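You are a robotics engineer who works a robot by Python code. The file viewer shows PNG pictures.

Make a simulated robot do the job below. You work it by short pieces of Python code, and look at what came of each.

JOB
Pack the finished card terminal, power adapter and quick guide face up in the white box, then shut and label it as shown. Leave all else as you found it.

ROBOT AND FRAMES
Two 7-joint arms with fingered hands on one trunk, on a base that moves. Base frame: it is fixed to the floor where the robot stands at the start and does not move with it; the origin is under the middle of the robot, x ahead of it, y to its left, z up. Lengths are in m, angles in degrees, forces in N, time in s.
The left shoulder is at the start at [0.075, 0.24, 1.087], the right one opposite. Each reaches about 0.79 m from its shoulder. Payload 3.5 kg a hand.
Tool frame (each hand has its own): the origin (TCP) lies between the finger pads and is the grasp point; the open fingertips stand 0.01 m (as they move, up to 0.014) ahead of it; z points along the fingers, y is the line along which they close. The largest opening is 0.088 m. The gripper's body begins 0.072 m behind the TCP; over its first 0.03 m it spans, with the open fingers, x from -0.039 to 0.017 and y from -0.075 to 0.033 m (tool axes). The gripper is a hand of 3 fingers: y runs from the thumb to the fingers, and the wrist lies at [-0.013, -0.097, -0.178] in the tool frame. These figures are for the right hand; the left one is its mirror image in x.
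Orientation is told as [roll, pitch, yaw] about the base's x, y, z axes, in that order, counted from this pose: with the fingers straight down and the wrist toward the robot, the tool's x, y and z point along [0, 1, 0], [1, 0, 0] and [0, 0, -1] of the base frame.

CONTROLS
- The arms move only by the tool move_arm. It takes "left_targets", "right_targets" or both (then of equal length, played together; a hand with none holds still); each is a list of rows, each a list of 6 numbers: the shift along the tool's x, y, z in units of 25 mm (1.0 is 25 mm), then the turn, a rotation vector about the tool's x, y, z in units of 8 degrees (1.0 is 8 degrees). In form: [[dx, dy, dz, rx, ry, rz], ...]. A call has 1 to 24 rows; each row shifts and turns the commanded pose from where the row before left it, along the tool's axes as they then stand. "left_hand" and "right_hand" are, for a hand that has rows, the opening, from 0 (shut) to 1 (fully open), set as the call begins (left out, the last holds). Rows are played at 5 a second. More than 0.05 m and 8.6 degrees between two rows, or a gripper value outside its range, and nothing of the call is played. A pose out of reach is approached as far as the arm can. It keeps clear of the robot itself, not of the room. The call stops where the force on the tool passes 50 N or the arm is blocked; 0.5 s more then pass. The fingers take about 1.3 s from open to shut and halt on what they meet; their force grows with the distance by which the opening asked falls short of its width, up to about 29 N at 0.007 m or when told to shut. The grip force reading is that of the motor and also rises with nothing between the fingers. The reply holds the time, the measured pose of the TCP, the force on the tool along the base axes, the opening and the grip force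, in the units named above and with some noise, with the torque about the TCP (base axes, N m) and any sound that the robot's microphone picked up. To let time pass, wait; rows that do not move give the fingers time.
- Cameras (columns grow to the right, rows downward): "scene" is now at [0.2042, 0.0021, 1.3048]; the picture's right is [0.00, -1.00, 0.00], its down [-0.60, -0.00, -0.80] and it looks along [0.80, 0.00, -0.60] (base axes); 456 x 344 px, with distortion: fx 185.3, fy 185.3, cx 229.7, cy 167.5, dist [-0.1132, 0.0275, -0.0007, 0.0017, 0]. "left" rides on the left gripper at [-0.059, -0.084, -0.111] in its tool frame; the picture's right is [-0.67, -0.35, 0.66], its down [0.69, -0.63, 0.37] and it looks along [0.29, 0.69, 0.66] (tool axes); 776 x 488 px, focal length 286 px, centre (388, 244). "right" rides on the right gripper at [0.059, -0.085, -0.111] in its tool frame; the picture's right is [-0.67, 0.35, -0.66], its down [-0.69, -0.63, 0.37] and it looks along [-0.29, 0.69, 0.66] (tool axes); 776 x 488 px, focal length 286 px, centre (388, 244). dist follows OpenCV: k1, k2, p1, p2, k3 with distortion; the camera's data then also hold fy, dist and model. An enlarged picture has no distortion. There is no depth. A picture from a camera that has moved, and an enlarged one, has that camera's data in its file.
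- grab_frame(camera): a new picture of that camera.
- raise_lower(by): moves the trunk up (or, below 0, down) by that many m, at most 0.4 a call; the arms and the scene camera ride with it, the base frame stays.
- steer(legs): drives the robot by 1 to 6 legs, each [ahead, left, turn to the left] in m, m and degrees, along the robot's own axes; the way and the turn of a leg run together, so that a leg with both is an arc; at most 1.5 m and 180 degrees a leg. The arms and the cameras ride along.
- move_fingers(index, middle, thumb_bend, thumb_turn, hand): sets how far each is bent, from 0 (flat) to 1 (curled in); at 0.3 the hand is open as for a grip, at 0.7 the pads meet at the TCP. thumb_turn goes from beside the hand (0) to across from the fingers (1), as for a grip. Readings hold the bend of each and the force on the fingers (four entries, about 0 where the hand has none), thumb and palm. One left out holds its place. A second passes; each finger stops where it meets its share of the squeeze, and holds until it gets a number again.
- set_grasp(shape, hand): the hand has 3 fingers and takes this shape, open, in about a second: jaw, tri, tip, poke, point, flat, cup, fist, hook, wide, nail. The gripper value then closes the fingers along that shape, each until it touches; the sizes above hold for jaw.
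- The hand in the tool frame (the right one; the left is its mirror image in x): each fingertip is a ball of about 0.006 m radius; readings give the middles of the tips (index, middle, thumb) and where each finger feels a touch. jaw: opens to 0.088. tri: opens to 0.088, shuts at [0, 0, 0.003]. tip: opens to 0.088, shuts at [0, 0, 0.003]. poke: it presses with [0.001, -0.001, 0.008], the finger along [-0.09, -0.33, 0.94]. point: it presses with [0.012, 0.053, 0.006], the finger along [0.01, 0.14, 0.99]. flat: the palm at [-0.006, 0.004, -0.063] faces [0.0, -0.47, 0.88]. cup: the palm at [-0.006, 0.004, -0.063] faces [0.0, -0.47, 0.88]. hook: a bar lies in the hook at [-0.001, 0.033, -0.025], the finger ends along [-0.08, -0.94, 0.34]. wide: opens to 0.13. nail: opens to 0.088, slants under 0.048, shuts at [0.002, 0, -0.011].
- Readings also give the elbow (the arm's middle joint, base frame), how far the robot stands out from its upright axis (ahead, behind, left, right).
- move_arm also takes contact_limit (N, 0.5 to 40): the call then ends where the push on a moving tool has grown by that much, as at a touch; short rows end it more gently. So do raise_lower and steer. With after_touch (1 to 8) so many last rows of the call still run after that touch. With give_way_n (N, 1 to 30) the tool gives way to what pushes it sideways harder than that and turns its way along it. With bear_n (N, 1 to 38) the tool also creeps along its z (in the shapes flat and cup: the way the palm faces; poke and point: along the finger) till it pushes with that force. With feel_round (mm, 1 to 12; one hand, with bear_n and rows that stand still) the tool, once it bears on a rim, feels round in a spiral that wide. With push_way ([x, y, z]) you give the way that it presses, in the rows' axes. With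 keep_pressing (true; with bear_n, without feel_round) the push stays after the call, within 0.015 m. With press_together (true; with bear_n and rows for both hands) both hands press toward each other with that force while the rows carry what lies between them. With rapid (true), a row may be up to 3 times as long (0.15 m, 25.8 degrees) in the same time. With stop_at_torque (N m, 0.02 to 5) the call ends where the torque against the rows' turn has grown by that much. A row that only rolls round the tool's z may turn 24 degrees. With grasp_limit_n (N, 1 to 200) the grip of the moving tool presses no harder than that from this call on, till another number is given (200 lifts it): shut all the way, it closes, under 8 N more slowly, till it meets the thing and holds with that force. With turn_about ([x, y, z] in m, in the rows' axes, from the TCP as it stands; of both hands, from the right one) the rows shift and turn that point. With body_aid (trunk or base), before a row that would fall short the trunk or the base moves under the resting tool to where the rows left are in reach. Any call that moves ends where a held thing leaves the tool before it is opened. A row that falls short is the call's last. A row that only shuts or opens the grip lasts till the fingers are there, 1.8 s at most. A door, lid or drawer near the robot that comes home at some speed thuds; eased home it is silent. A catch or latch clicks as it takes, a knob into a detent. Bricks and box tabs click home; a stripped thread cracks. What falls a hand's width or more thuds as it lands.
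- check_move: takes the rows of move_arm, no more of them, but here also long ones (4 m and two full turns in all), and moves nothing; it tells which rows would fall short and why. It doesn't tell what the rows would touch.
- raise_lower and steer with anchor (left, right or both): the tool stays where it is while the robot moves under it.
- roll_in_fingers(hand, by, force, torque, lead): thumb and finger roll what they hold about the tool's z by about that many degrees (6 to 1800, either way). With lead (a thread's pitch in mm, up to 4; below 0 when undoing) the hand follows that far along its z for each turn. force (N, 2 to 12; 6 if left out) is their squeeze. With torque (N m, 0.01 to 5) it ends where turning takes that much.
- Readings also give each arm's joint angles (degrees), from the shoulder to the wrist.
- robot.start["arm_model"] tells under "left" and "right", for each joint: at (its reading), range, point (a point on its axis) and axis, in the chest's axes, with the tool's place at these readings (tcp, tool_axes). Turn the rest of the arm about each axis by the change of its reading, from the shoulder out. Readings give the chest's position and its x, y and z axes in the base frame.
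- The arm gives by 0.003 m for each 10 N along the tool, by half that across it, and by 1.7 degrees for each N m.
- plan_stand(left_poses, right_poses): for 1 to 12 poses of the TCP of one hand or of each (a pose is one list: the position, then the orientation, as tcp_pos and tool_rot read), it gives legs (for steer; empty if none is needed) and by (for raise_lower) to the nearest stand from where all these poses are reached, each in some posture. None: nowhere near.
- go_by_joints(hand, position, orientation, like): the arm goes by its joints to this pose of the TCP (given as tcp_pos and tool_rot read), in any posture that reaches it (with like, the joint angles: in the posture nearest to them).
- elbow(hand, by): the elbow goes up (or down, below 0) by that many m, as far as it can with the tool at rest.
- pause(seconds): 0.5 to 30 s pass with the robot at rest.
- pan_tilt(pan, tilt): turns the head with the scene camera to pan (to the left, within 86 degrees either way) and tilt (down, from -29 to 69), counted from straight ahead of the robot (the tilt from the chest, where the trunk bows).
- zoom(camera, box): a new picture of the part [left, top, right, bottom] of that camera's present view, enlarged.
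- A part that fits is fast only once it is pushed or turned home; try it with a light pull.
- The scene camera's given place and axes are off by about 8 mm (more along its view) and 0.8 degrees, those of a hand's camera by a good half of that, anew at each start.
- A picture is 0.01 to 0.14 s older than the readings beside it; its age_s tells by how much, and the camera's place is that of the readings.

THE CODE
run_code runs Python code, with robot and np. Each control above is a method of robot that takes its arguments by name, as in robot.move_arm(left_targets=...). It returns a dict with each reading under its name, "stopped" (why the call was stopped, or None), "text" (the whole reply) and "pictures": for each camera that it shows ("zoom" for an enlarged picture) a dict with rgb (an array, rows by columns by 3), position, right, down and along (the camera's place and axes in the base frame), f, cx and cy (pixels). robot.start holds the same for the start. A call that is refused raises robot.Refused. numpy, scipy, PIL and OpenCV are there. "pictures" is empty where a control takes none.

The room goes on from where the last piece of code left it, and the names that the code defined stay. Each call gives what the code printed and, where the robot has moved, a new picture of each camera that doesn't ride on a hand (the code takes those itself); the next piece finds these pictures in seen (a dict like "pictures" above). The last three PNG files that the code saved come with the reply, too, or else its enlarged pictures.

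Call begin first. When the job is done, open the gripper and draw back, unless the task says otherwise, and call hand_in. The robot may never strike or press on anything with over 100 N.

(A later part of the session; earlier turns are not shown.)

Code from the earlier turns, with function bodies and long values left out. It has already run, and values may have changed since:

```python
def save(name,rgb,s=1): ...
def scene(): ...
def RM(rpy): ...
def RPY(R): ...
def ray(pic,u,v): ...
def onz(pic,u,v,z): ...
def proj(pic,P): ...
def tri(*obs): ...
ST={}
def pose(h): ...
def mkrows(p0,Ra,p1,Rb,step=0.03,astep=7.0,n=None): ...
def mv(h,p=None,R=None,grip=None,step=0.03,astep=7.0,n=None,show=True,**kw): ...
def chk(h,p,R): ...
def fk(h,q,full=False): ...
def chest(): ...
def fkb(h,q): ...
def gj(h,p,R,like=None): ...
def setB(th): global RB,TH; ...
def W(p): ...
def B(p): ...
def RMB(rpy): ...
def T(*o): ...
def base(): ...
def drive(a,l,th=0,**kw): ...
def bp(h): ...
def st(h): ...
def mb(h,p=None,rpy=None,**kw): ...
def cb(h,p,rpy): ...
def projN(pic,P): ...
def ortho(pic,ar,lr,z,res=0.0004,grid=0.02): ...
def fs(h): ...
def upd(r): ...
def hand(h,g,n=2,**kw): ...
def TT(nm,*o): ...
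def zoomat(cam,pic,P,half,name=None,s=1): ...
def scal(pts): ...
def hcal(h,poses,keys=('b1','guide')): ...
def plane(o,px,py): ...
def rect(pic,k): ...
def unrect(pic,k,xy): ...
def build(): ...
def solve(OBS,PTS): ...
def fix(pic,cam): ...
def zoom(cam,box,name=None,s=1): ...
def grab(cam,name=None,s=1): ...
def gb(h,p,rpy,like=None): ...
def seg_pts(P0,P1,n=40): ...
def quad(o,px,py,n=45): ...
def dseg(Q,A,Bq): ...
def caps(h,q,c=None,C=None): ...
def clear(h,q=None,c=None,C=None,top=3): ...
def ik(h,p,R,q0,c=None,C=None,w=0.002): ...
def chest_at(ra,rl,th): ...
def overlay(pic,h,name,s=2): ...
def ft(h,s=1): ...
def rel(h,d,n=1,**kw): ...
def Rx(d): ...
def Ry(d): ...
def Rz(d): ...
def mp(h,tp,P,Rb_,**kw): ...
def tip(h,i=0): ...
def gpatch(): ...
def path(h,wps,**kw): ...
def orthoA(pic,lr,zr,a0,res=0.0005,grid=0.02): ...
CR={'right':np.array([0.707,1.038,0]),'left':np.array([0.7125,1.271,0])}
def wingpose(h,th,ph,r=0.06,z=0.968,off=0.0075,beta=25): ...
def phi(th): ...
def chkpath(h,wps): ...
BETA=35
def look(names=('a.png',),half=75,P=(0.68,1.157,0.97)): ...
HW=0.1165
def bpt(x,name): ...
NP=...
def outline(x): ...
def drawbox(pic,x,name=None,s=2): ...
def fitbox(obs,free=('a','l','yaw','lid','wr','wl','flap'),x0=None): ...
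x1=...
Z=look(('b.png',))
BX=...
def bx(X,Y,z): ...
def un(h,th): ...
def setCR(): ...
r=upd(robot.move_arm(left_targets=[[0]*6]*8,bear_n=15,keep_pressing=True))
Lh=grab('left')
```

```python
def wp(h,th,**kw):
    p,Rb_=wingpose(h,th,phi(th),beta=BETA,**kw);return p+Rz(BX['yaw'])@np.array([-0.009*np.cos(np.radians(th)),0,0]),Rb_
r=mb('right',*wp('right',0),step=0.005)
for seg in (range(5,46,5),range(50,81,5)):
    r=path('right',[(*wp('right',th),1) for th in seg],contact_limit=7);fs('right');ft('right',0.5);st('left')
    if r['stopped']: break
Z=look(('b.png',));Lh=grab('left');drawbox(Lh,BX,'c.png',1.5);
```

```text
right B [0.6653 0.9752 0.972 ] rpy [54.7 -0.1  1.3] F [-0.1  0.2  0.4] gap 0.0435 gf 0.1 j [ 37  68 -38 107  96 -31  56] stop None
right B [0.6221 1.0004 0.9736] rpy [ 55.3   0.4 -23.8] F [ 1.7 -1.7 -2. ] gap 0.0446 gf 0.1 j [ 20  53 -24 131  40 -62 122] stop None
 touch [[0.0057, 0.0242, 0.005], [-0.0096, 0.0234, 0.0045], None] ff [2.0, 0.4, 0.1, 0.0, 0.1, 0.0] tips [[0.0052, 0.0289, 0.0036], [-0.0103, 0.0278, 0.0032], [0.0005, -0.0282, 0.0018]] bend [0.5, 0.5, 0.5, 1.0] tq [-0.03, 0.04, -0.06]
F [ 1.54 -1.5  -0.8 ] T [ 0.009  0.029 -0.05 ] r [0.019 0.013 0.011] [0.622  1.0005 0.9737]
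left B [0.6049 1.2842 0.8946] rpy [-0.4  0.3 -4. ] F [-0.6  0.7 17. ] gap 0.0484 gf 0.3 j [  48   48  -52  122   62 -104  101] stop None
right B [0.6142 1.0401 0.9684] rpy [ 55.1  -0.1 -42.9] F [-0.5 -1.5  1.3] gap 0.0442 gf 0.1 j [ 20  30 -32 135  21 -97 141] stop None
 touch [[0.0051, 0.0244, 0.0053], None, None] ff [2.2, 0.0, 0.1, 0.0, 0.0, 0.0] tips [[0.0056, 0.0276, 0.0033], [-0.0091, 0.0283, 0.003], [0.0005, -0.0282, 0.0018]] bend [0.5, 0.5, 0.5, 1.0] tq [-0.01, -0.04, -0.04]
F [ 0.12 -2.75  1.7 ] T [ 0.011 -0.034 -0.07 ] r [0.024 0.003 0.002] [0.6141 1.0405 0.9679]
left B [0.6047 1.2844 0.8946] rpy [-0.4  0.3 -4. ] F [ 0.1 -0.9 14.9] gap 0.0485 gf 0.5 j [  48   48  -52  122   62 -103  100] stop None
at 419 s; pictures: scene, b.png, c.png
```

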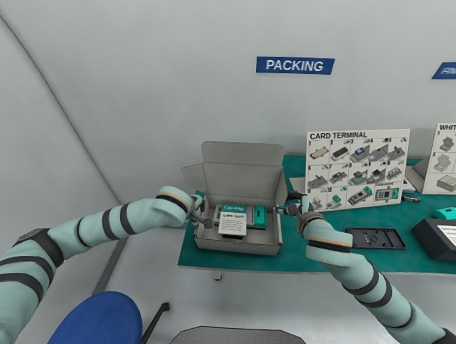

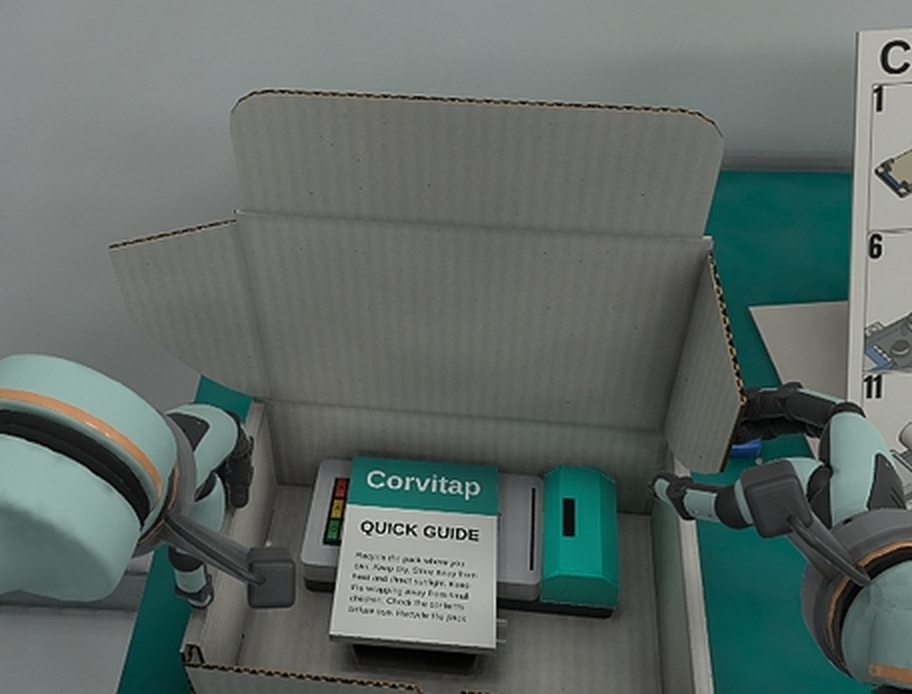

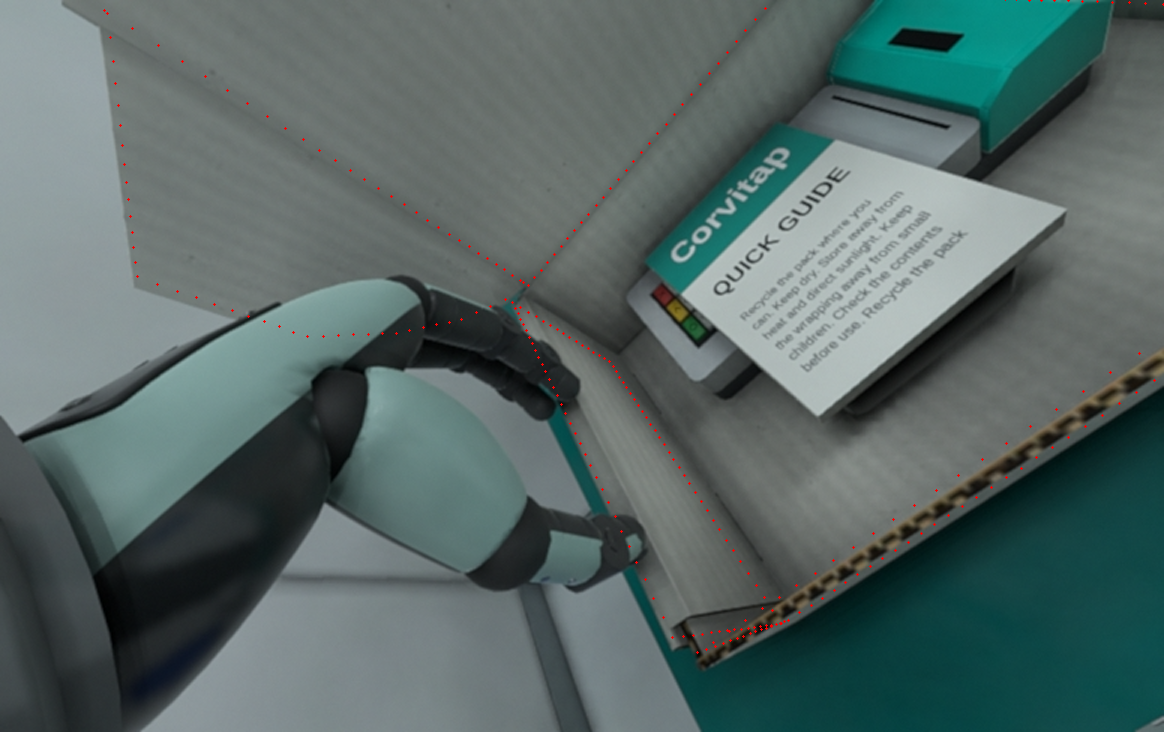

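```python
r=path('right',[(*wp('right',th),1) for th in range(85,116,5)],contact_limit=7);fs('right');ft('right',0.5);st('left')
Z1=look(('a.png',))
r=path('right',[(*wp('right',th),1) for th in range(110,59,-5)]);fs('right')
Z=look(('b.png',))
```

```text
right B [0.6272 1.0802 0.9716] rpy [ 54.8   0.  -62.1] F [-0.7 -2.2 -0.1] gap 0.0446 gf 0.0 j [  24    7  -37  124    3 -117  152] stop None
 touch [[0.0082, 0.0289, 0.0096], None, None] ff [2.2, 0.0, 0.0, 0.1, 0.0, 0.0] tips [[0.0052, 0.0281, 0.004], [-0.0091, 0.0283, 0.003], [0.0005, -0.0282, 0.0018]] bend [0.49, 0.5, 0.5, 1.0] tq [-0.01, 0.01, -0.05]
F [ 0.07 -2.21  0.2 ] T [ 0.013 -0.025 -0.06 ] r [0.028 0.001 0.006] [0.6274 1.0803 0.9717]
left B [0.6048 1.2846 0.8946] rpy [-0.4  0.3 -4. ] F [ 0.  -0.6 14.7] gap 0.0485 gf 0.4 j [  48   48  -52  122   62 -103  100] stop None
right B [0.6161 1.0163 0.9718] rpy [ 55.   -0.2 -31.5] F [-0.4 -0.3 -0.1] gap 0.0441 gf 0.0 j [ 20  44 -27 134  32 -78 131] stop None
 touch None ff [0.1, 0.0, 0.0, 0.0, 0.0, 0.0] tips [[0.0058, 0.0278, 0.0037], [-0.0091, 0.0283, 0.003], [0.0005, -0.0282, 0.0018]] bend [0.5, 0.5, 0.5, 1.0] tq [0.01, -0.02, -0.01]
at 424 s; pictures: scene, a.png, b.png
```

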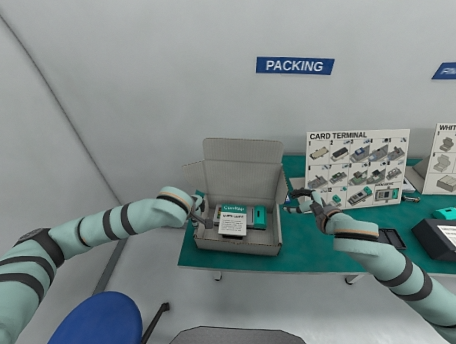

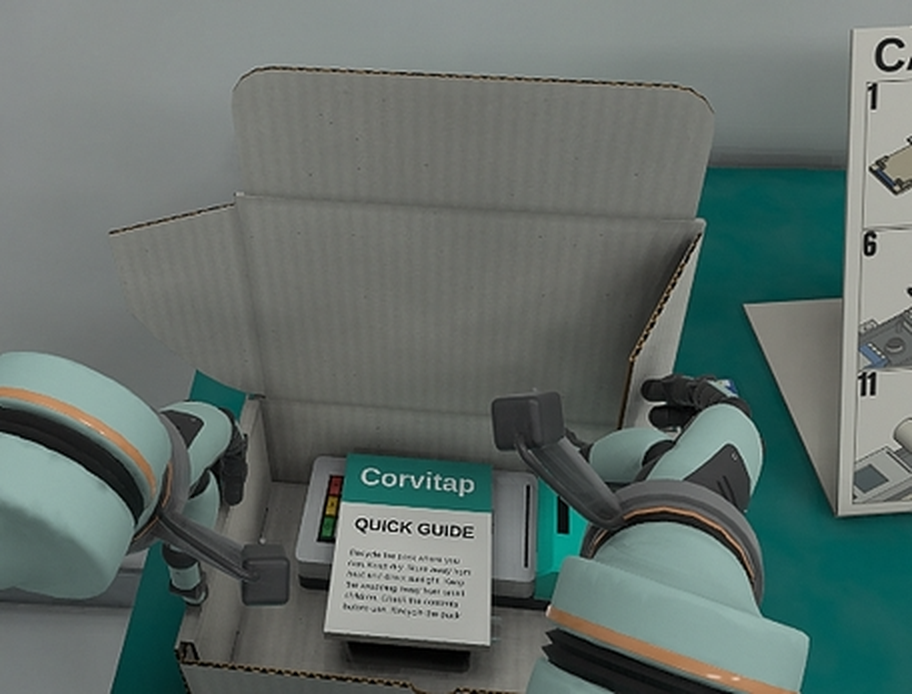

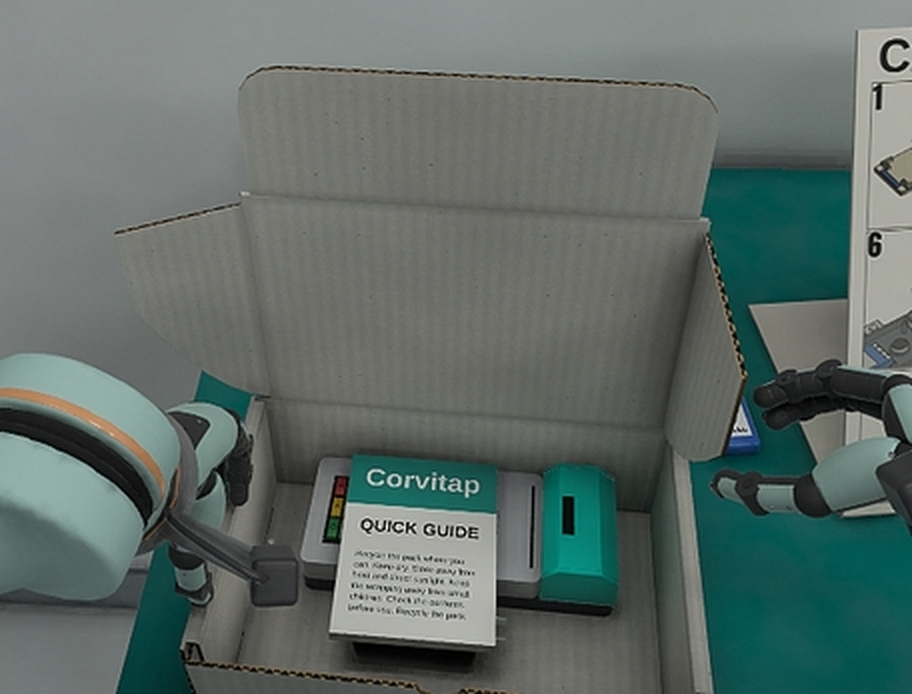

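```python
xa=fitbox([(Z1,2,{'wRt':(632,360),'wLt':(109,233),'lidL':(235,194),'lidR':(705,219),'fL':(262,67),'fR':(680,87)})],free=('lid','wr','wl','flap'),x0={**BX,'wr':110})
xb=fitbox([(Z,2,{'wRt':(745,377),'wRb':(726,455),'wLt':(115,233),'lidL':(241,193),'lidR':(709,219),'fL':(268,66),'fR':(685,86),'tBL':(252,397)})],free=('lid','wr','wl','flap'),x0={**BX,'wr':80})
drawbox(Z,xb,'a.png');
```

```text
{'a': 0.7051, 'l': 1.1523, 'yaw': -3.8, 'lid': 89.3, 'wr': 116.5, 'wl': 0.1, 'flap': 2.7, 'front': 3.5} rms 1.16
{'a': 0.7051, 'l': 1.1523, 'yaw': -3.8, 'lid': 89.6, 'wr': 77.5, 'wl': -0.2, 'flap': 2.3, 'front': 3.5} rms 1.05
at 424 s; pictures: a.png
```

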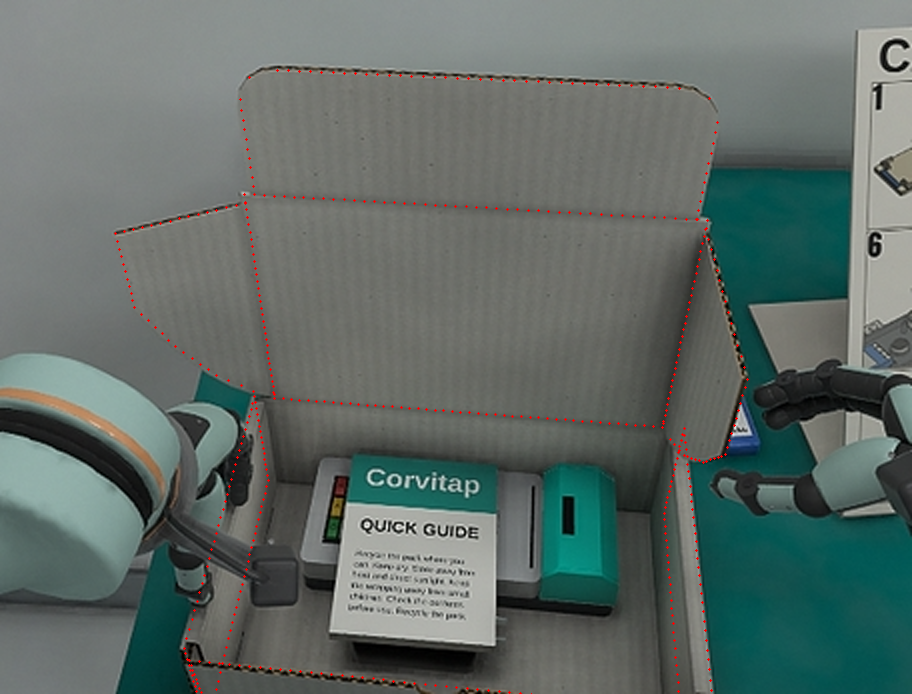

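```python
BX=xb;setCR()
def phi(th): return -5+th*0.55 if th<115 else 58+(th-115)*0.3
r=path('right',[(*wp('right',th),1) for th in list(range(70,111,10))+list(range(114,139,4))],contact_limit=7);fs('right');ft('right',0.5);st('left')
Z1=look(('a.png',))
r=path('right',[(*wp('right',th),1) for th in range(130,74,-5)]);fs('right')
Z=look(('b.png',))
```

```text
right B [0.6493 1.1018 0.9715] rpy [ 54.8  -0.1 -69. ] F [-1.3 -1.8 -0.2] gap 0.044 gf 0.0 j [  29    0  -38  114   -1 -122  159] stop None
 touch [[0.0085, 0.0289, 0.0103], None, None] ff [2.1, 0.0, 0.0, 0.0, 0.0, 0.0] tips [[0.0056, 0.0272, 0.0035], [-0.0091, 0.0283, 0.003], [0.0005, -0.0282, 0.0018]] bend [0.51, 0.5, 0.5, 1.0] tq [0.03, 0.01, -0.09]
F [-1.1  -1.24  0.6 ] T [-0.006 -0.019 -0.02 ] r [ 0.012 -0.008  0.005] [0.6492 1.1017 0.9717]
left B [0.6046 1.285  0.8946] rpy [-0.1  0.3 -3.6] F [-0.2 -1.3 14.7] gap 0.0485 gf 1.1 j [  48   48  -52  122   62 -104  101] stop None
right B [0.6165 1.0322 0.9714] rpy [ 55.2  -0.2 -39.9] F [0.8 0.8 0.9] gap 0.0444 gf 0.0 j [ 21  35 -31 135  25 -92 140] stop None
 touch None ff [0.0, 0.1, 0.0, 0.0, 0.0, 0.1] tips [[0.0044, 0.0277, 0.0033], [-0.0091, 0.0283, 0.003], [0.0005, -0.0282, 0.0018]] bend [0.5, 0.5, 0.5, 1.0] tq [-0.04, 0.01, -0.01]
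at 432 s; pictures: scene, a.png, b.png
```

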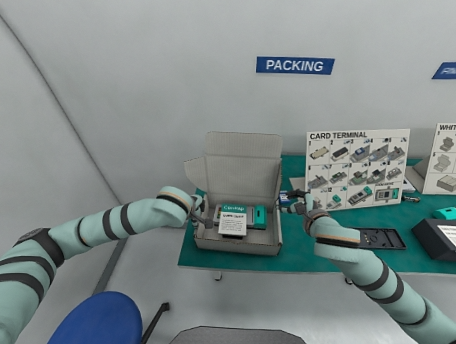

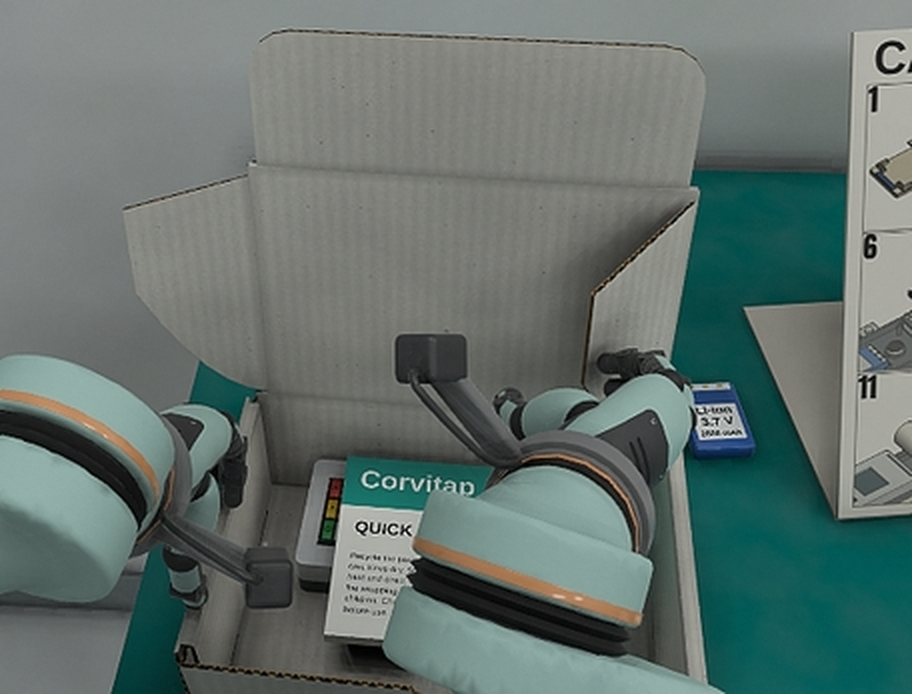

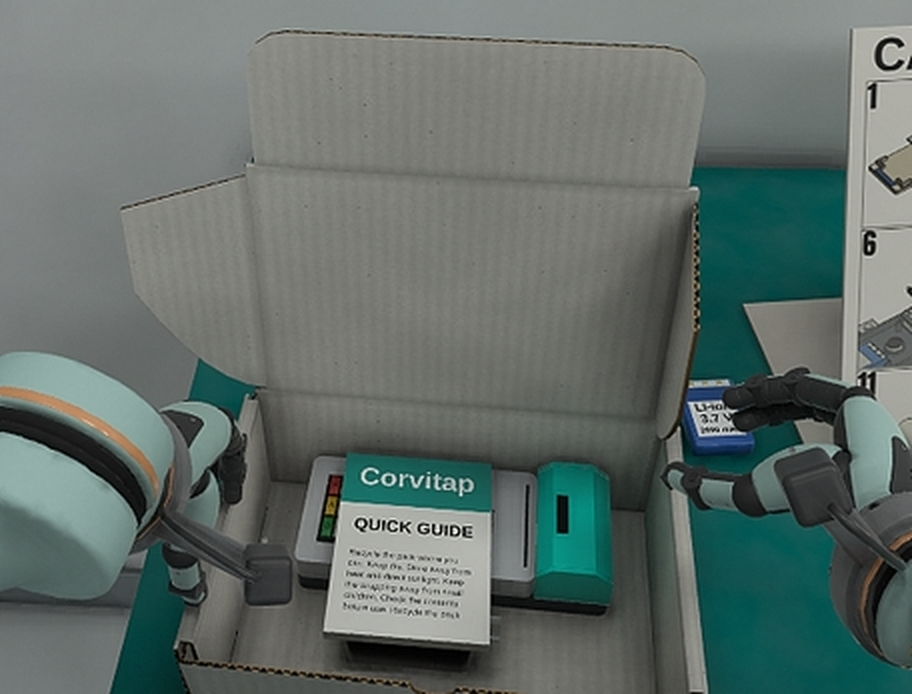

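```python
_bpt=bpt
def bpt(x,name):
    p=_bpt(x,name)
    if name[0] in('lid','wr','wl','flap'): p=p+Rz(x['yaw'])@np.array([0.082*np.sin(np.radians(x.get('back',0))),0,0])
    return p
NP['hL']=('lid',0.002,HW);NP['hR']=('lid',0.002,-HW)
BX['back']=0
xa=fitbox([(Z1,2,{'wRt':(592,295),'wRb':(585,383),'wLt':(123,210),'wLb':(138,295),'lidL':(249,163),'lidR':(697,188),'fL':(282,29),'fR':(668,45),'hL':(267,392)})],free=('lid','wr','wl','flap','back'),x0={**BX,'wr':130})
Lh=grab('left');Rh=grab('right')
xb=fitbox([(Z,2,{'wRt':(696,331),'wRb':(682,415),'wLt':(120,210),'wLb':(135,295),'lidL':(246,163),'lidR':(698,188),'fL':(280,29),'fR':(668,46),'hL':(265,390)})],free=('lid','wr','wl','flap','back'),x0={**BX,'wr':90})
drawbox(Z,xb,'a.png');drawbox(Lh,xb,'b.png',1.5);drawbox(Rh,xb,'c.png',1.5);
```

```text
{'a': 0.7051, 'l': 1.1523, 'yaw': -3.8, 'lid': 98.9, 'wr': 132.9, 'wl': 1.1, 'flap': 3.9, 'front': 3.5, 'back': 2.4} rms 0.78
{'a': 0.7051, 'l': 1.1523, 'yaw': -3.8, 'lid': 97.8, 'wr': 92.4, 'wl': 1.8, 'flap': 3.2, 'front': 3.5, 'back': 1.9} rms 0.86
at 432 s; pictures: a.png, b.png, c.png
```

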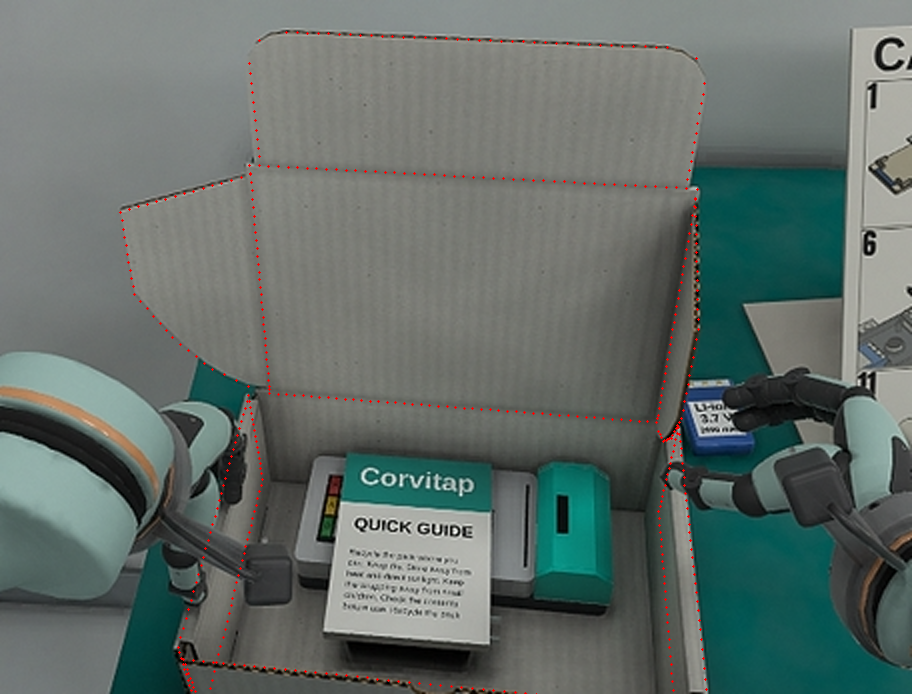

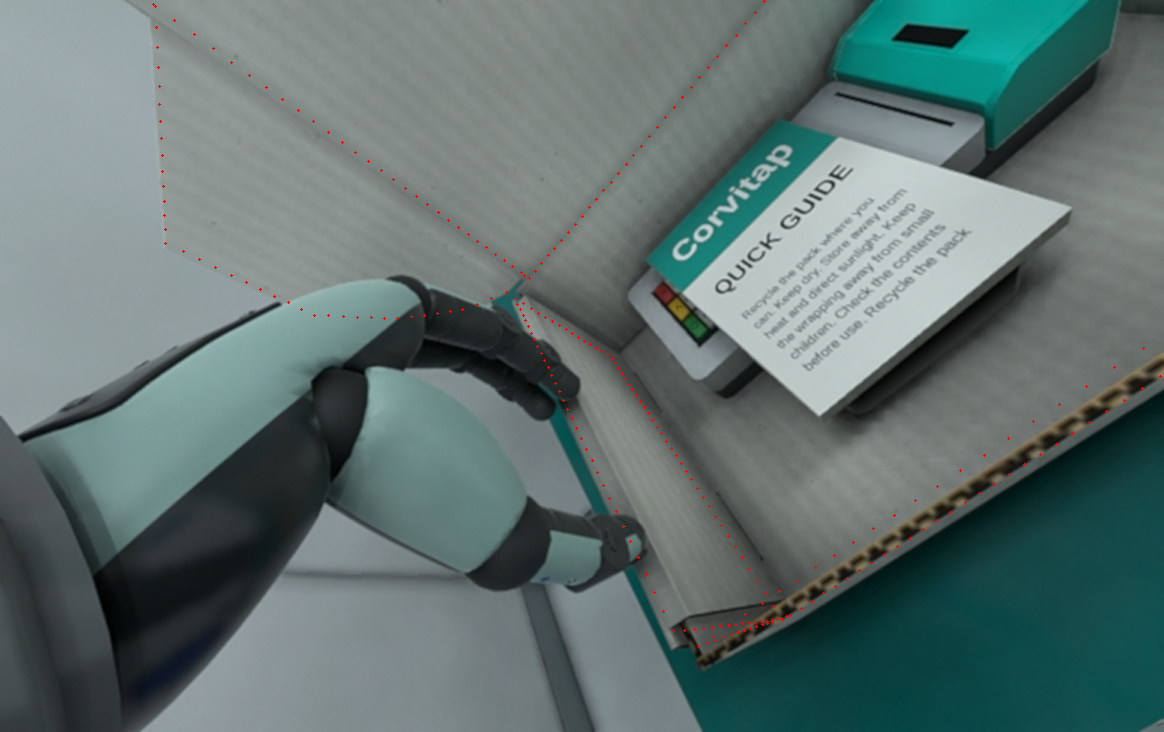

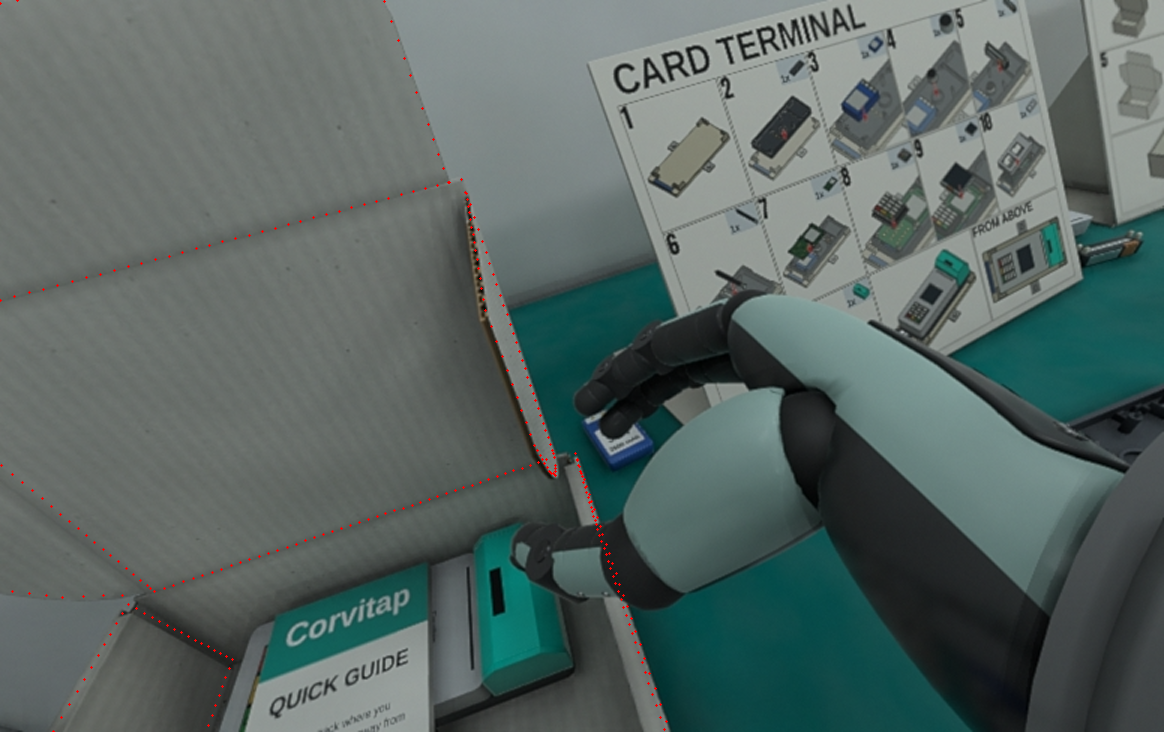

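```python
BX=xb
def flappose(lam,ph,lag=0,r=0.058,Y=-0.042,off=0.0,tp=(0,0,0.003)):
    x={**BX,'lid':lam,'flap':ph};P=bpt(x,('flap',r,Y));M=Rz(BX['yaw'])
    t=np.radians(lam-ph);P=P+off*(M@np.array([np.sin(t),0,np.cos(t)]))
    t=np.radians(lam-ph+lag);zt=M@np.array([np.cos(t),0,-np.sin(t)]);yt=M@np.array([np.sin(t),0,np.cos(t)])
    Rb_=np.array([np.cross(yt,zt),yt,zt]).T
    return P-Rb_@np.array(tp),Rb_
def lam_(ph): return np.interp(ph,[0,40,80,120],[97.8,94,96,104])
def lag_(ph): return np.interp(ph,[0,50,120],[0,0,24])
q=np.array([50,60,-40,100,90,-90,70.])
for ph in (3,30,60,90,105,120):
    p,Rb_=flappose(lam_(ph),ph,lag_(ph));q,e=ik('right',p,RB@Rb_,q);cp=caps('right',q);print(ph,p,RPY(Rb_).round(),q.round(),round(e,3),'elb',cp['upper'][1].round(2),'wr',cp['fore'][1].round(3),'cam',cp['cam'][1].round(3))
print({k:(v[0].round(3),v[1].round(3)) for k,v in caps('left',ST['left_joint angles']).items()})
p0,R0_=wp('right',75)
chkpath('right',[(p0+[-0.05,-0.03,0.03],R0_,1),([0.6,1.05,1.17],[0,-20,0],4),(*flappose(97.8,3,0,r=0.11),2),(*flappose(97.8,3),1)]+[(*flappose(lam_(ph),ph,lag_(ph)),1) for ph in range(10,121,10)])
```

```text
3 [0.7307 1.1085 1.1034] [ 0.  5. -4.] [  91.   33.  -54.   81.   95. -116.  102.] 0.0 elb [0.51 0.87 1.2 ] wr [0.647 1.101 1.288] cam [0.643 1.18  1.239]
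30 [0.693  1.111  1.0987] [ -0. -25.  -4.] [  82.   38.  -59.  112.   67. -122.  123.] 0.0 elb [0.5  0.83 1.16] wr [0.529 1.109 1.219] cam [0.55  1.187 1.171]
60 [0.6692 1.1126 1.0785] [  0. -52.  -4.] [  76.   37.  -75.  122.   34. -130.  137.] 0.0 elb [0.49 0.83 1.12] wr [0.469 1.113 1.113] cam [0.51  1.189 1.077]
90 [0.6672 1.1127 1.0516] [ -0. -68.  -4.] [  74.   34.  -88.  116.   13. -134.  148.] 0.0 elb [0.49 0.84 1.1 ] wr [0.466 1.113 1.027] cam [0.515 1.189 1.003]
105 [0.6749 1.1122 1.0378] [  0. -75.  -4.] [  73.   32.  -92.  109.    6. -134.  153.] 0.0 elb [0.48 0.84 1.09] wr [0.478 1.113 0.99 ] cam [0.529 1.188 0.971]
120 [0.6851 1.1115 1.0237] [  0. -82.  -4.] [  72.   30.  -96.  101.   -1. -135.  158.] 0.0 elb [0.48 0.85 1.08] wr [0.495 1.111 0.952] cam [0.549 1.187 0.94 ]
{'upper': (array([0.203, 1.391, 1.181]), array([0.403, 1.568, 1.04 ])), 'fore': (array([0.403, 1.568, 1.04 ]), array([0.507, 1.302, 1.075])), 'wrist': (array([0.507, 1.302, 1.075]), array([0.554, 1.298, 1.002])), 'cam': (array([0.514, 1.23 , 1.008]), array([0.496, 1.224, 1.025])), 'palm': (array([0.563, 1.291, 0.992]), array([0.623, 1.285, 0.967])), 'fing': (array([0.628, 1.282, 0.957]), array([0.648, 1.281, 0.897]))}
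right hand would fall short: row 1, 2, 3, 4, 5, 6, 7, 8 (row 1: joint 4 at its end (1 is at the shoulder); short by 0.019 m and 0.0 degrees; another posture of the arm reaches the last pose; with body_aid the robot looks for a place from which the rows are in reach)
at 432 s; pictures: scene
```

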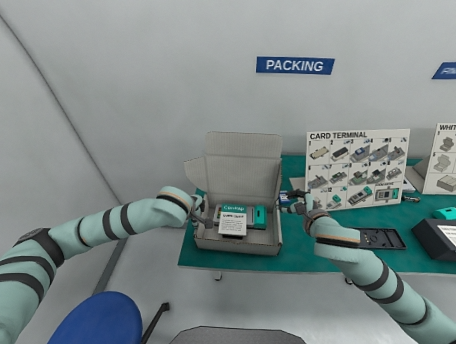

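```python
FY=-0.06
mb('right',[0.60,0.97,1.03],[40,-5,-25],step=0.015)
mb('right',[0.62,1.03,1.16],[10,-5,-8],step=0.025)
r=mb('right',*flappose(97.8,3,0,r=0.11,Y=FY),grip=0.45,step=0.02)
chkpath('right',[(*flappose(97.8,3,Y=FY),1)]+[(*flappose(lam_(ph),ph,lag_(ph),Y=FY),1) for ph in range(10,121,10)])
Rh=grab('right');drawbox(Rh,BX,'c.png',1.5);st('left')
```

```text
right B [0.6001 0.9708 1.0296] rpy [ 40.1  -4.7 -24.8] F [-0.4 -0.8 -1. ] gap 0.0444 gf 0.1 j [ 28  56 -17 140  60 -94 125] stop None
right B [0.621  1.0304 1.1589] rpy [ 9.5 -5.  -8. ] F [-0.5  0.   0.2] gap 0.0444 gf 0.0 j [  81   56  -39  122  108 -130  129] stop None
right B [0.735  1.0896 1.1564] rpy [ 0.6  4.6 -3.7] F [-0.2 -0.1  0.6] gap 0.0398 gf 0.0 j [  91   32  -41   79   99 -129  102] stop None
every row is in reach
left B [0.6048 1.2851 0.8946] rpy [-0.1  0.3 -3.6] F [ 0.1 -0.6 15.2] gap 0.0484 gf 0.4 j [  48   48  -52  122   62 -104  101] stop None
at 438 s; pictures: scene, c.png
```

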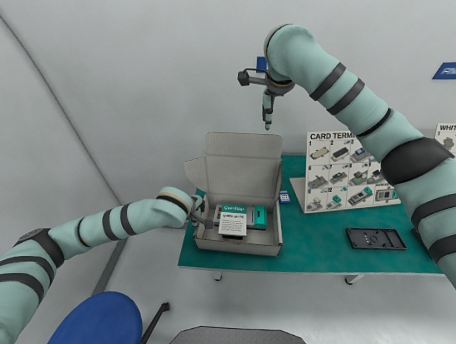

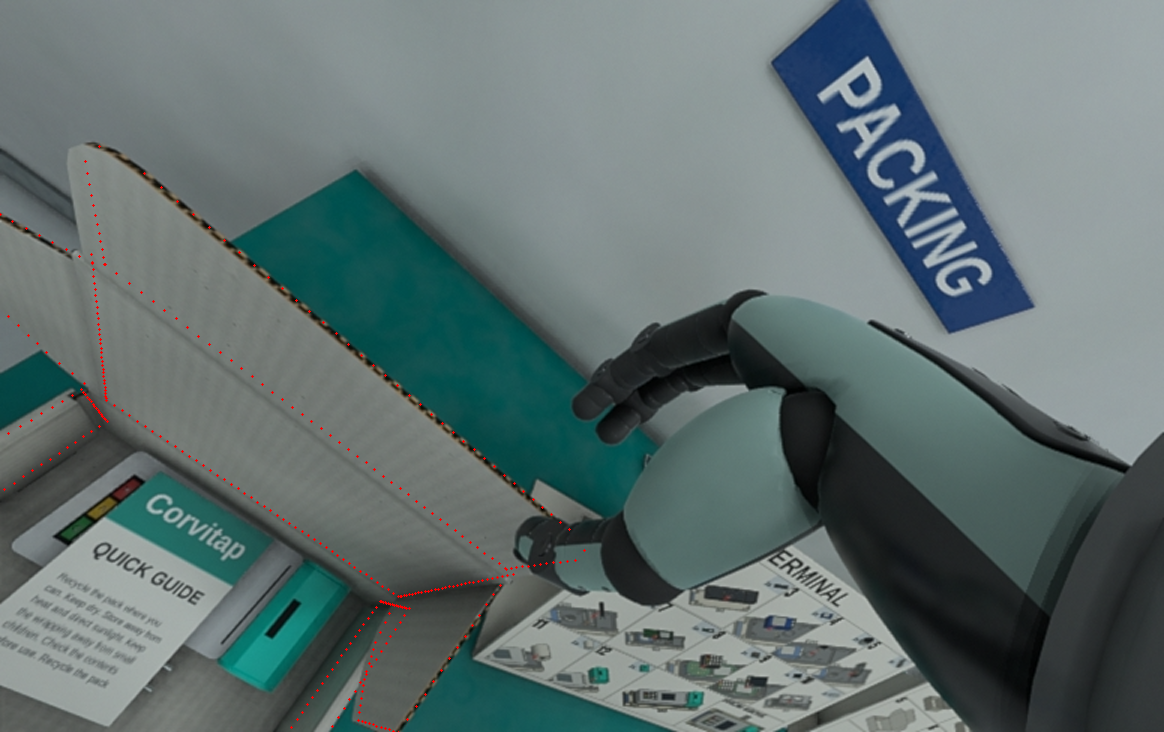

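```python
def lam_(ph): return np.interp(ph,[0,40,80,120],[96.5,93,95,104])
r=mb('right',*flappose(96.5,0,0,Y=FY),step=0.006,contact_limit=3)
hand('right',0.0,n=4,grasp_limit_n=18)
for seg in(range(5,31,5),range(35,61,5)):
    r=path('right',[(*flappose(lam_(ph),ph,lag_(ph),Y=FY),1) for ph in seg],contact_limit=12);fs('right');ft('right',0.5)
    if r['stopped']: break
x={**BX,'lid':lam_(60),'flap':60}
Rh=grab('right');drawbox(Rh,x,'c.png',1.5);Z=look(('a.png',));drawbox(Z,x,'a.png');st('left')
```

```text
right B [0.7286 1.0898 1.1045] rpy [-0.2  6.4 -3.7] F [-0.1  1.2  0.3] gap 0.0398 gf 0.1 j [  85   32  -44   83   96 -127  103] stop None
right B [0.7287 1.09   1.1041] rpy [-0.2  6.4 -3.6] F [ 0.3  0.  -0.1] gap 0.0 gf 17.2 j [  85   32  -44   83   96 -127  103] stop None
 touch [[0.0052, -0.0011, 0.0038], [-0.0089, -0.0006, 0.0032], [0.0002, -0.0033, 0.0022]] ff [10.7, 5.6, 0.0, 0.1, 16.1, 0.0] tips [[0.0051, 0.0043, 0.0033], [-0.0101, 0.0039, 0.0028], [-0.0005, -0.0056, 0.0027]] bend [0.71, 0.71, 0.69, 1.0] tq [-0.01, -0.04, -0.03]
right B [0.6856 1.0937 1.1016] rpy [  0.2 -26.1  -4. ] F [-0.1 -0.4  9.7] gap 0.0 gf 18.2 j [  75   38  -50  117   65 -128  120] stop None
 touch [[0.0044, 0.0016, 0.0028], [-0.0105, 0.0021, 0.0015], [-0.0005, -0.0016, 0.0021]] ff [13.5, 7.4, 0.1, 0.1, 20.1, 0.1] tips [[0.0051, 0.0043, 0.0033], [-0.0105, 0.0049, 0.0028], [0.0001, -0.0046, 0.0006]] bend [0.7, 0.7, 0.69, 1.0] tq [0.01, 0.07, 0.03]
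F [ 0.23 -0.28  8.7 ] T [ 0.022  0.108 -0.04 ] r [-0.012  0.003  0.   ] [0.6856 1.0938 1.1015]
right B [0.6637 1.0941 1.0782] rpy [ -0.2 -52.8  -3.7] F [-1.6 -1.6  9.4] gap 0.0 gf 18.0 j [  69   38  -69  126   26 -127  129] stop None
 touch [[0.0063, 0.0028, 0.0036], [-0.0079, 0.0031, 0.0026], [0.0002, -0.0002, 0.0006]] ff [14.5, 7.3, 0.1, 0.0, 15.6, 0.0] tips [[0.0055, 0.0058, 0.0034], [-0.0083, 0.0064, 0.0029], [-0.0002, -0.0034, 0.0004]] bend [0.68, 0.7, 0.7, 1.0] tq [0.05, -0.13, -0.02]
F [-1.16 -2.16  8.  ] T [ 0.016 -0.088  0.   ] r [0.01  0.002 0.002] [0.6637 1.0941 1.078 ]
left B [0.6035 1.2851 0.895 ] rpy [ 0.   0.3 -3.6] F [-0.6 -0.  13.8] gap 0.0484 gf 0.6 j [  48   48  -52  122   62 -104  101] stop None
at 448 s; pictures: scene, c.png, a.png
```

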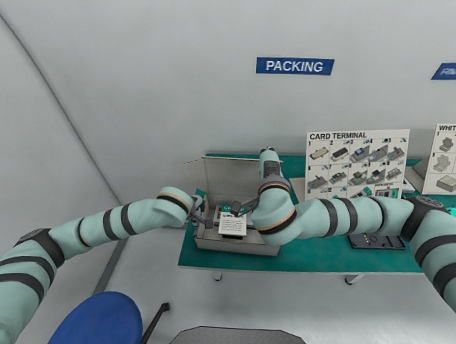

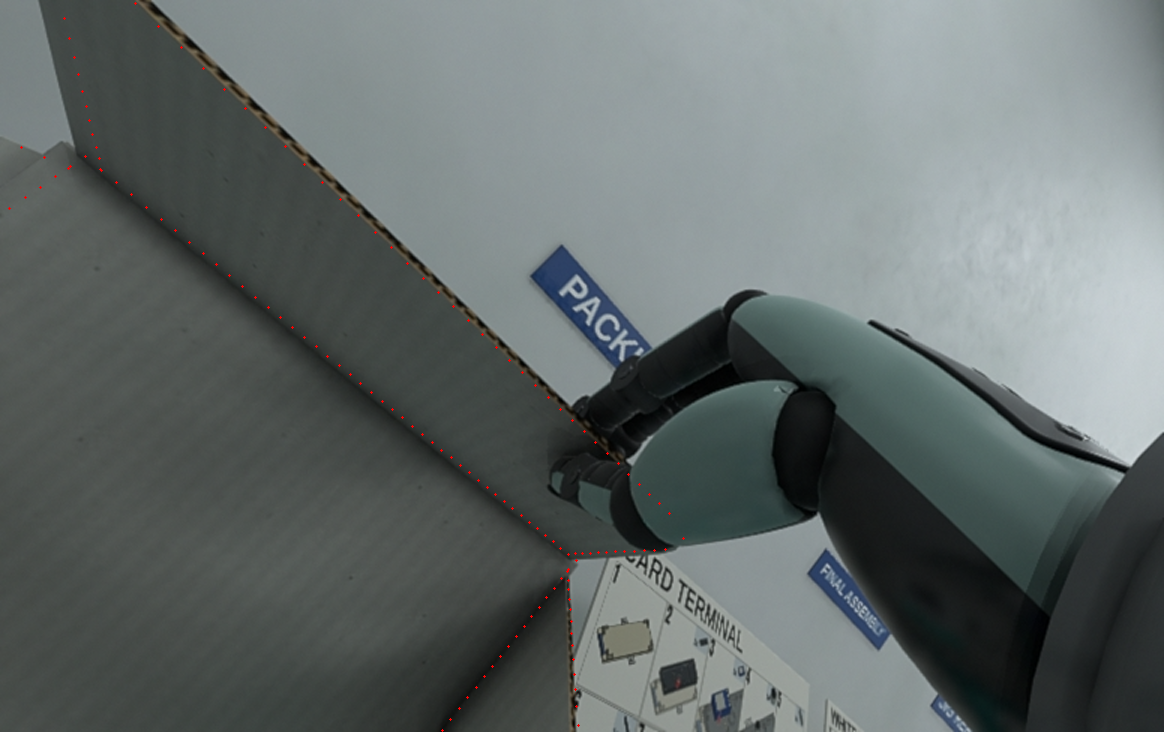

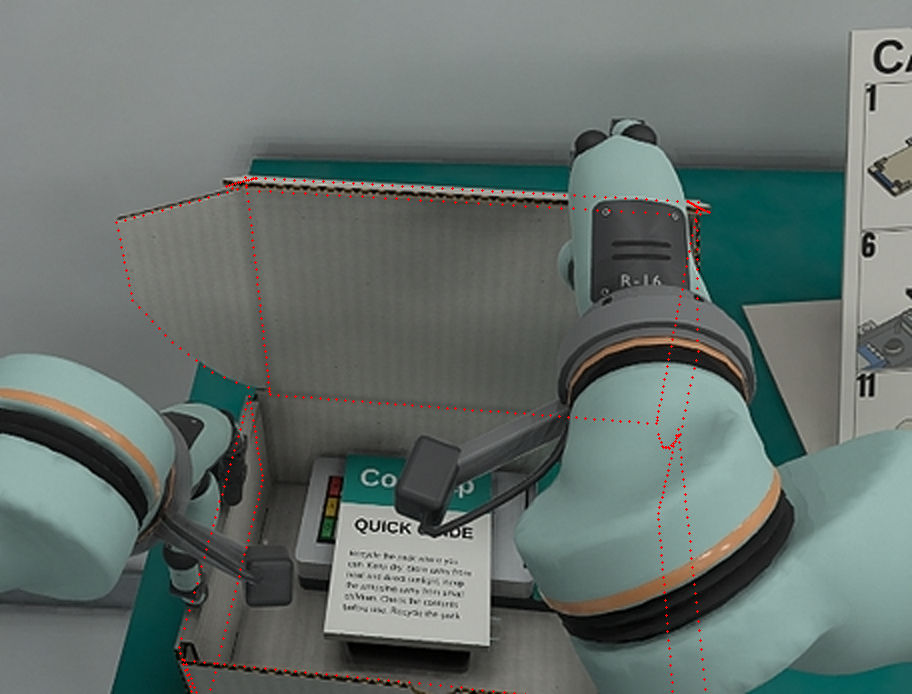

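```python
for seg in(range(65,91,5),range(95,121,5)):
    r=path('right',[(*flappose(lam_(ph),ph,lag_(ph),Y=FY),1) for ph in seg],contact_limit=12);fs('right');ft('right',0.5)
    if r['stopped']: break
x={**BX,'lid':lam_(120),'flap':120}
Rh=grab('right');drawbox(Rh,x,'c.png',1.5);Z=look(('a.png',));drawbox(Z,x,'a.png');st('left')
```

```text
right B [0.6643 1.0946 1.0509] rpy [  0.4 -69.3  -4.4] F [-2.2 -4.9  5.6] gap 0.0 gf 18.2 j [  67   37  -83  119    3 -128  140] stop None
 touch [[0.0071, 0.0018, 0.005], [-0.0082, 0.0024, 0.0036], [0.0012, -0.0011, 0.0006]] ff [16.0, 7.3, 0.1, 0.0, 17.6, 0.1] tips [[0.0071, 0.0045, 0.0036], [-0.0083, 0.0064, 0.0029], [0.0016, -0.0047, 0.0021]] bend [0.69, 0.7, 0.7, 1.0] tq [0.08, -0.11, -0.07]
F [-1.89 -6.01  6.  ] T [ 0.059 -0.153 -0.03 ] r [0.015 0.004 0.008] [0.664  1.0948 1.0504]
right B [0.6848 1.0925 1.0254] rpy [ -0.5 -82.5  -3.1] F [ 0.2 -5.9  9.2] gap 0.0 gf 18.0 j [  65   34  -90  104  -13 -126  149] stop None
 touch [[0.0074, 0.003, 0.0051], [-0.0073, 0.0044, 0.0079], [0.0017, -0.0029, -0.0017]] ff [18.1, 10.8, 0.1, 0.0, 19.4, 0.0] tips [[0.0076, 0.0063, 0.0042], [-0.0085, 0.0065, 0.0043], [0.0016, -0.0047, 0.0021]] bend [0.68, 0.69, 0.7, 1.0] tq [0.11, -0.33, -0.07]
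F [-0.09 -4.88  9.6 ] T [-0.018 -0.308 -0.06 ] r [ 0.028 -0.002 -0.001] [0.6844 1.0939 1.0245]
left B [0.6035 1.285  0.895 ] rpy [ 0.   0.3 -3.6] F [ 0.3 -0.7 13.8] gap 0.0485 gf 0.7 j [  48   48  -52  122   62 -104  101] stop None
at 452 s; pictures: scene, c.png, a.png
```

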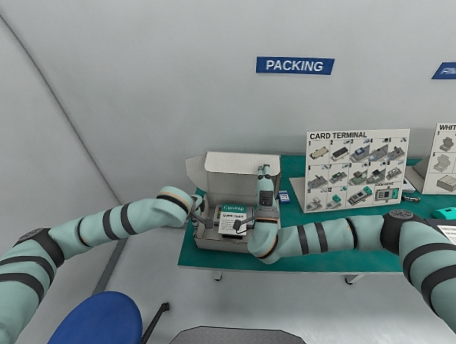

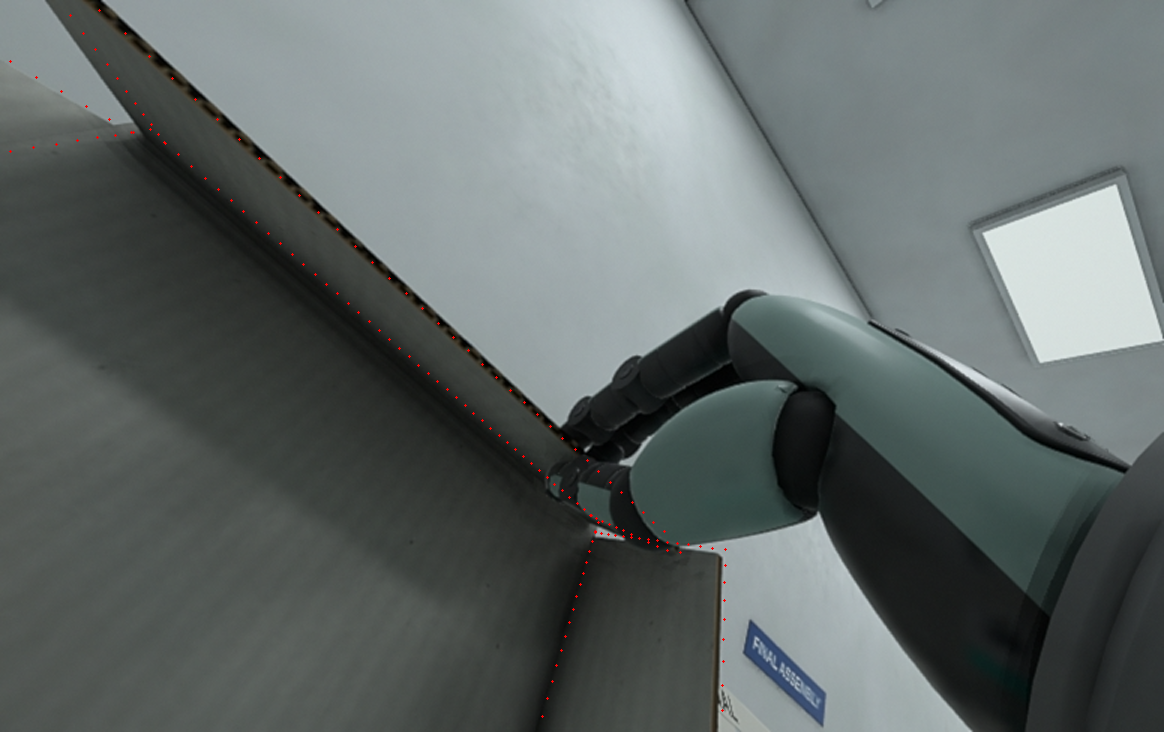

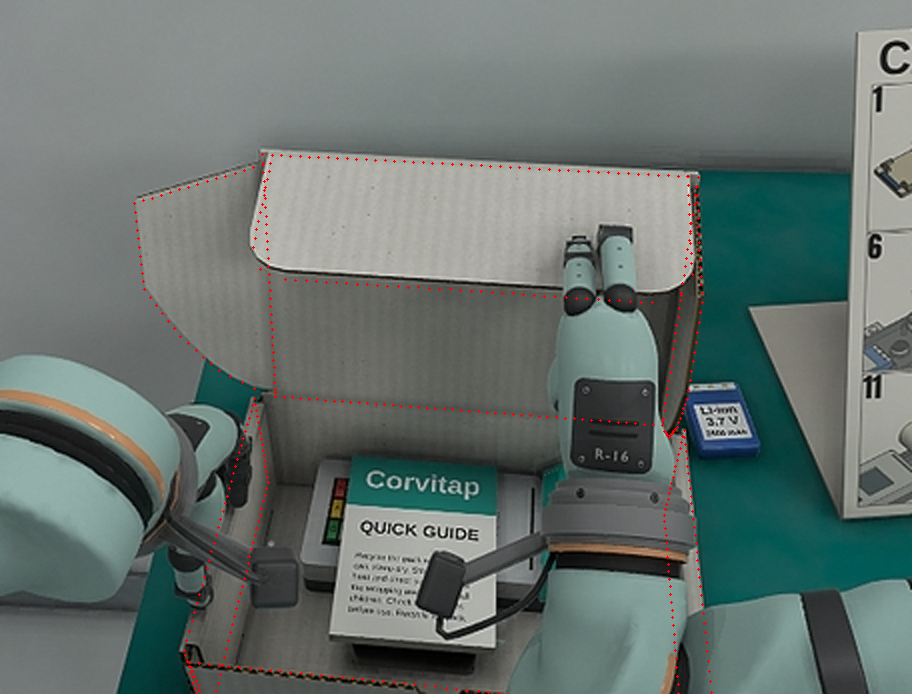

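```python
r=path('right',[(*flappose(np.interp(ph,[78,120],[96,104]),ph,lag_(ph),Y=FY),1) for ph in range(114,77,-6)]);fs('right');ft('right',0.5)
hand('right',0.5,n=3,grasp_limit_n=200)
mb('right',*flappose(96,78,lag_(78),r=0.115,Y=FY-0.02),step=0.01)
mb('right',[0.585,0.99,1.03],[0,-25,0],step=0.02)
Z=look(('a.png',));Rh=grab('right','c.png',1.5);Lh=grab('left')
```

```text
right B [0.6639 1.0934 1.0605] rpy [  0.1 -61.6  -3.6] F [ 0.1 -2.   1.6] gap 0.0 gf 18.3 j [  68   38  -77  123   12 -126  135] stop None
 touch [[0.0075, 0.0026, 0.0057], [-0.0083, 0.0013, 0.0043], [0.0018, -0.0018, 0.001]] ff [14.0, 5.7, 0.1, 0.1, 18.3, 0.1] tips [[0.0077, 0.0047, 0.004], [-0.0083, 0.0058, 0.0025], [0.0006, -0.0051, 0.0025]] bend [0.68, 0.7, 0.7, 1.0] tq [0.06, -0.08, -0.05]
F [-0.2  -2.44  1.8 ] T [ 0.025 -0.091 -0.07 ] r [0.036 0.003 0.009] [0.6639 1.0935 1.0605]
right B [0.6641 1.0952 1.059 ] rpy [ -0.3 -61.3  -3.3] F [-0.1 -0.4  0.3] gap 0.0424 gf 0.1 j [  68   38  -77  123   12 -126  134] stop None
 touch None ff [0.0, 0.0, 0.0, 0.0, 0.0, 0.0] tips [[0.0061, 0.0281, 0.002], [-0.0093, 0.0278, 0.004], [0.0003, -0.0283, 0.0021]] bend [0.5, 0.5, 0.5, 1.0] tq [0.02, 0.01, 0.01]
right B [0.6078 1.078  1.08  ] rpy [  0.1 -62.3  -4. ] F [-0.1  0.9  0.5] gap 0.0424 gf 0.2 j [  62   39  -74  136   13 -137  132] stop None
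right B [0.5921 1.0187 1.046 ] rpy [ -0.1 -37.   -1.2] F [ 0.3 -0.1  0.1] gap 0.0425 gf 0.0 j [ 16  -5 -19 144   5 -99  39] stop None
at 460 s; pictures: scene, a.png, c.png
```

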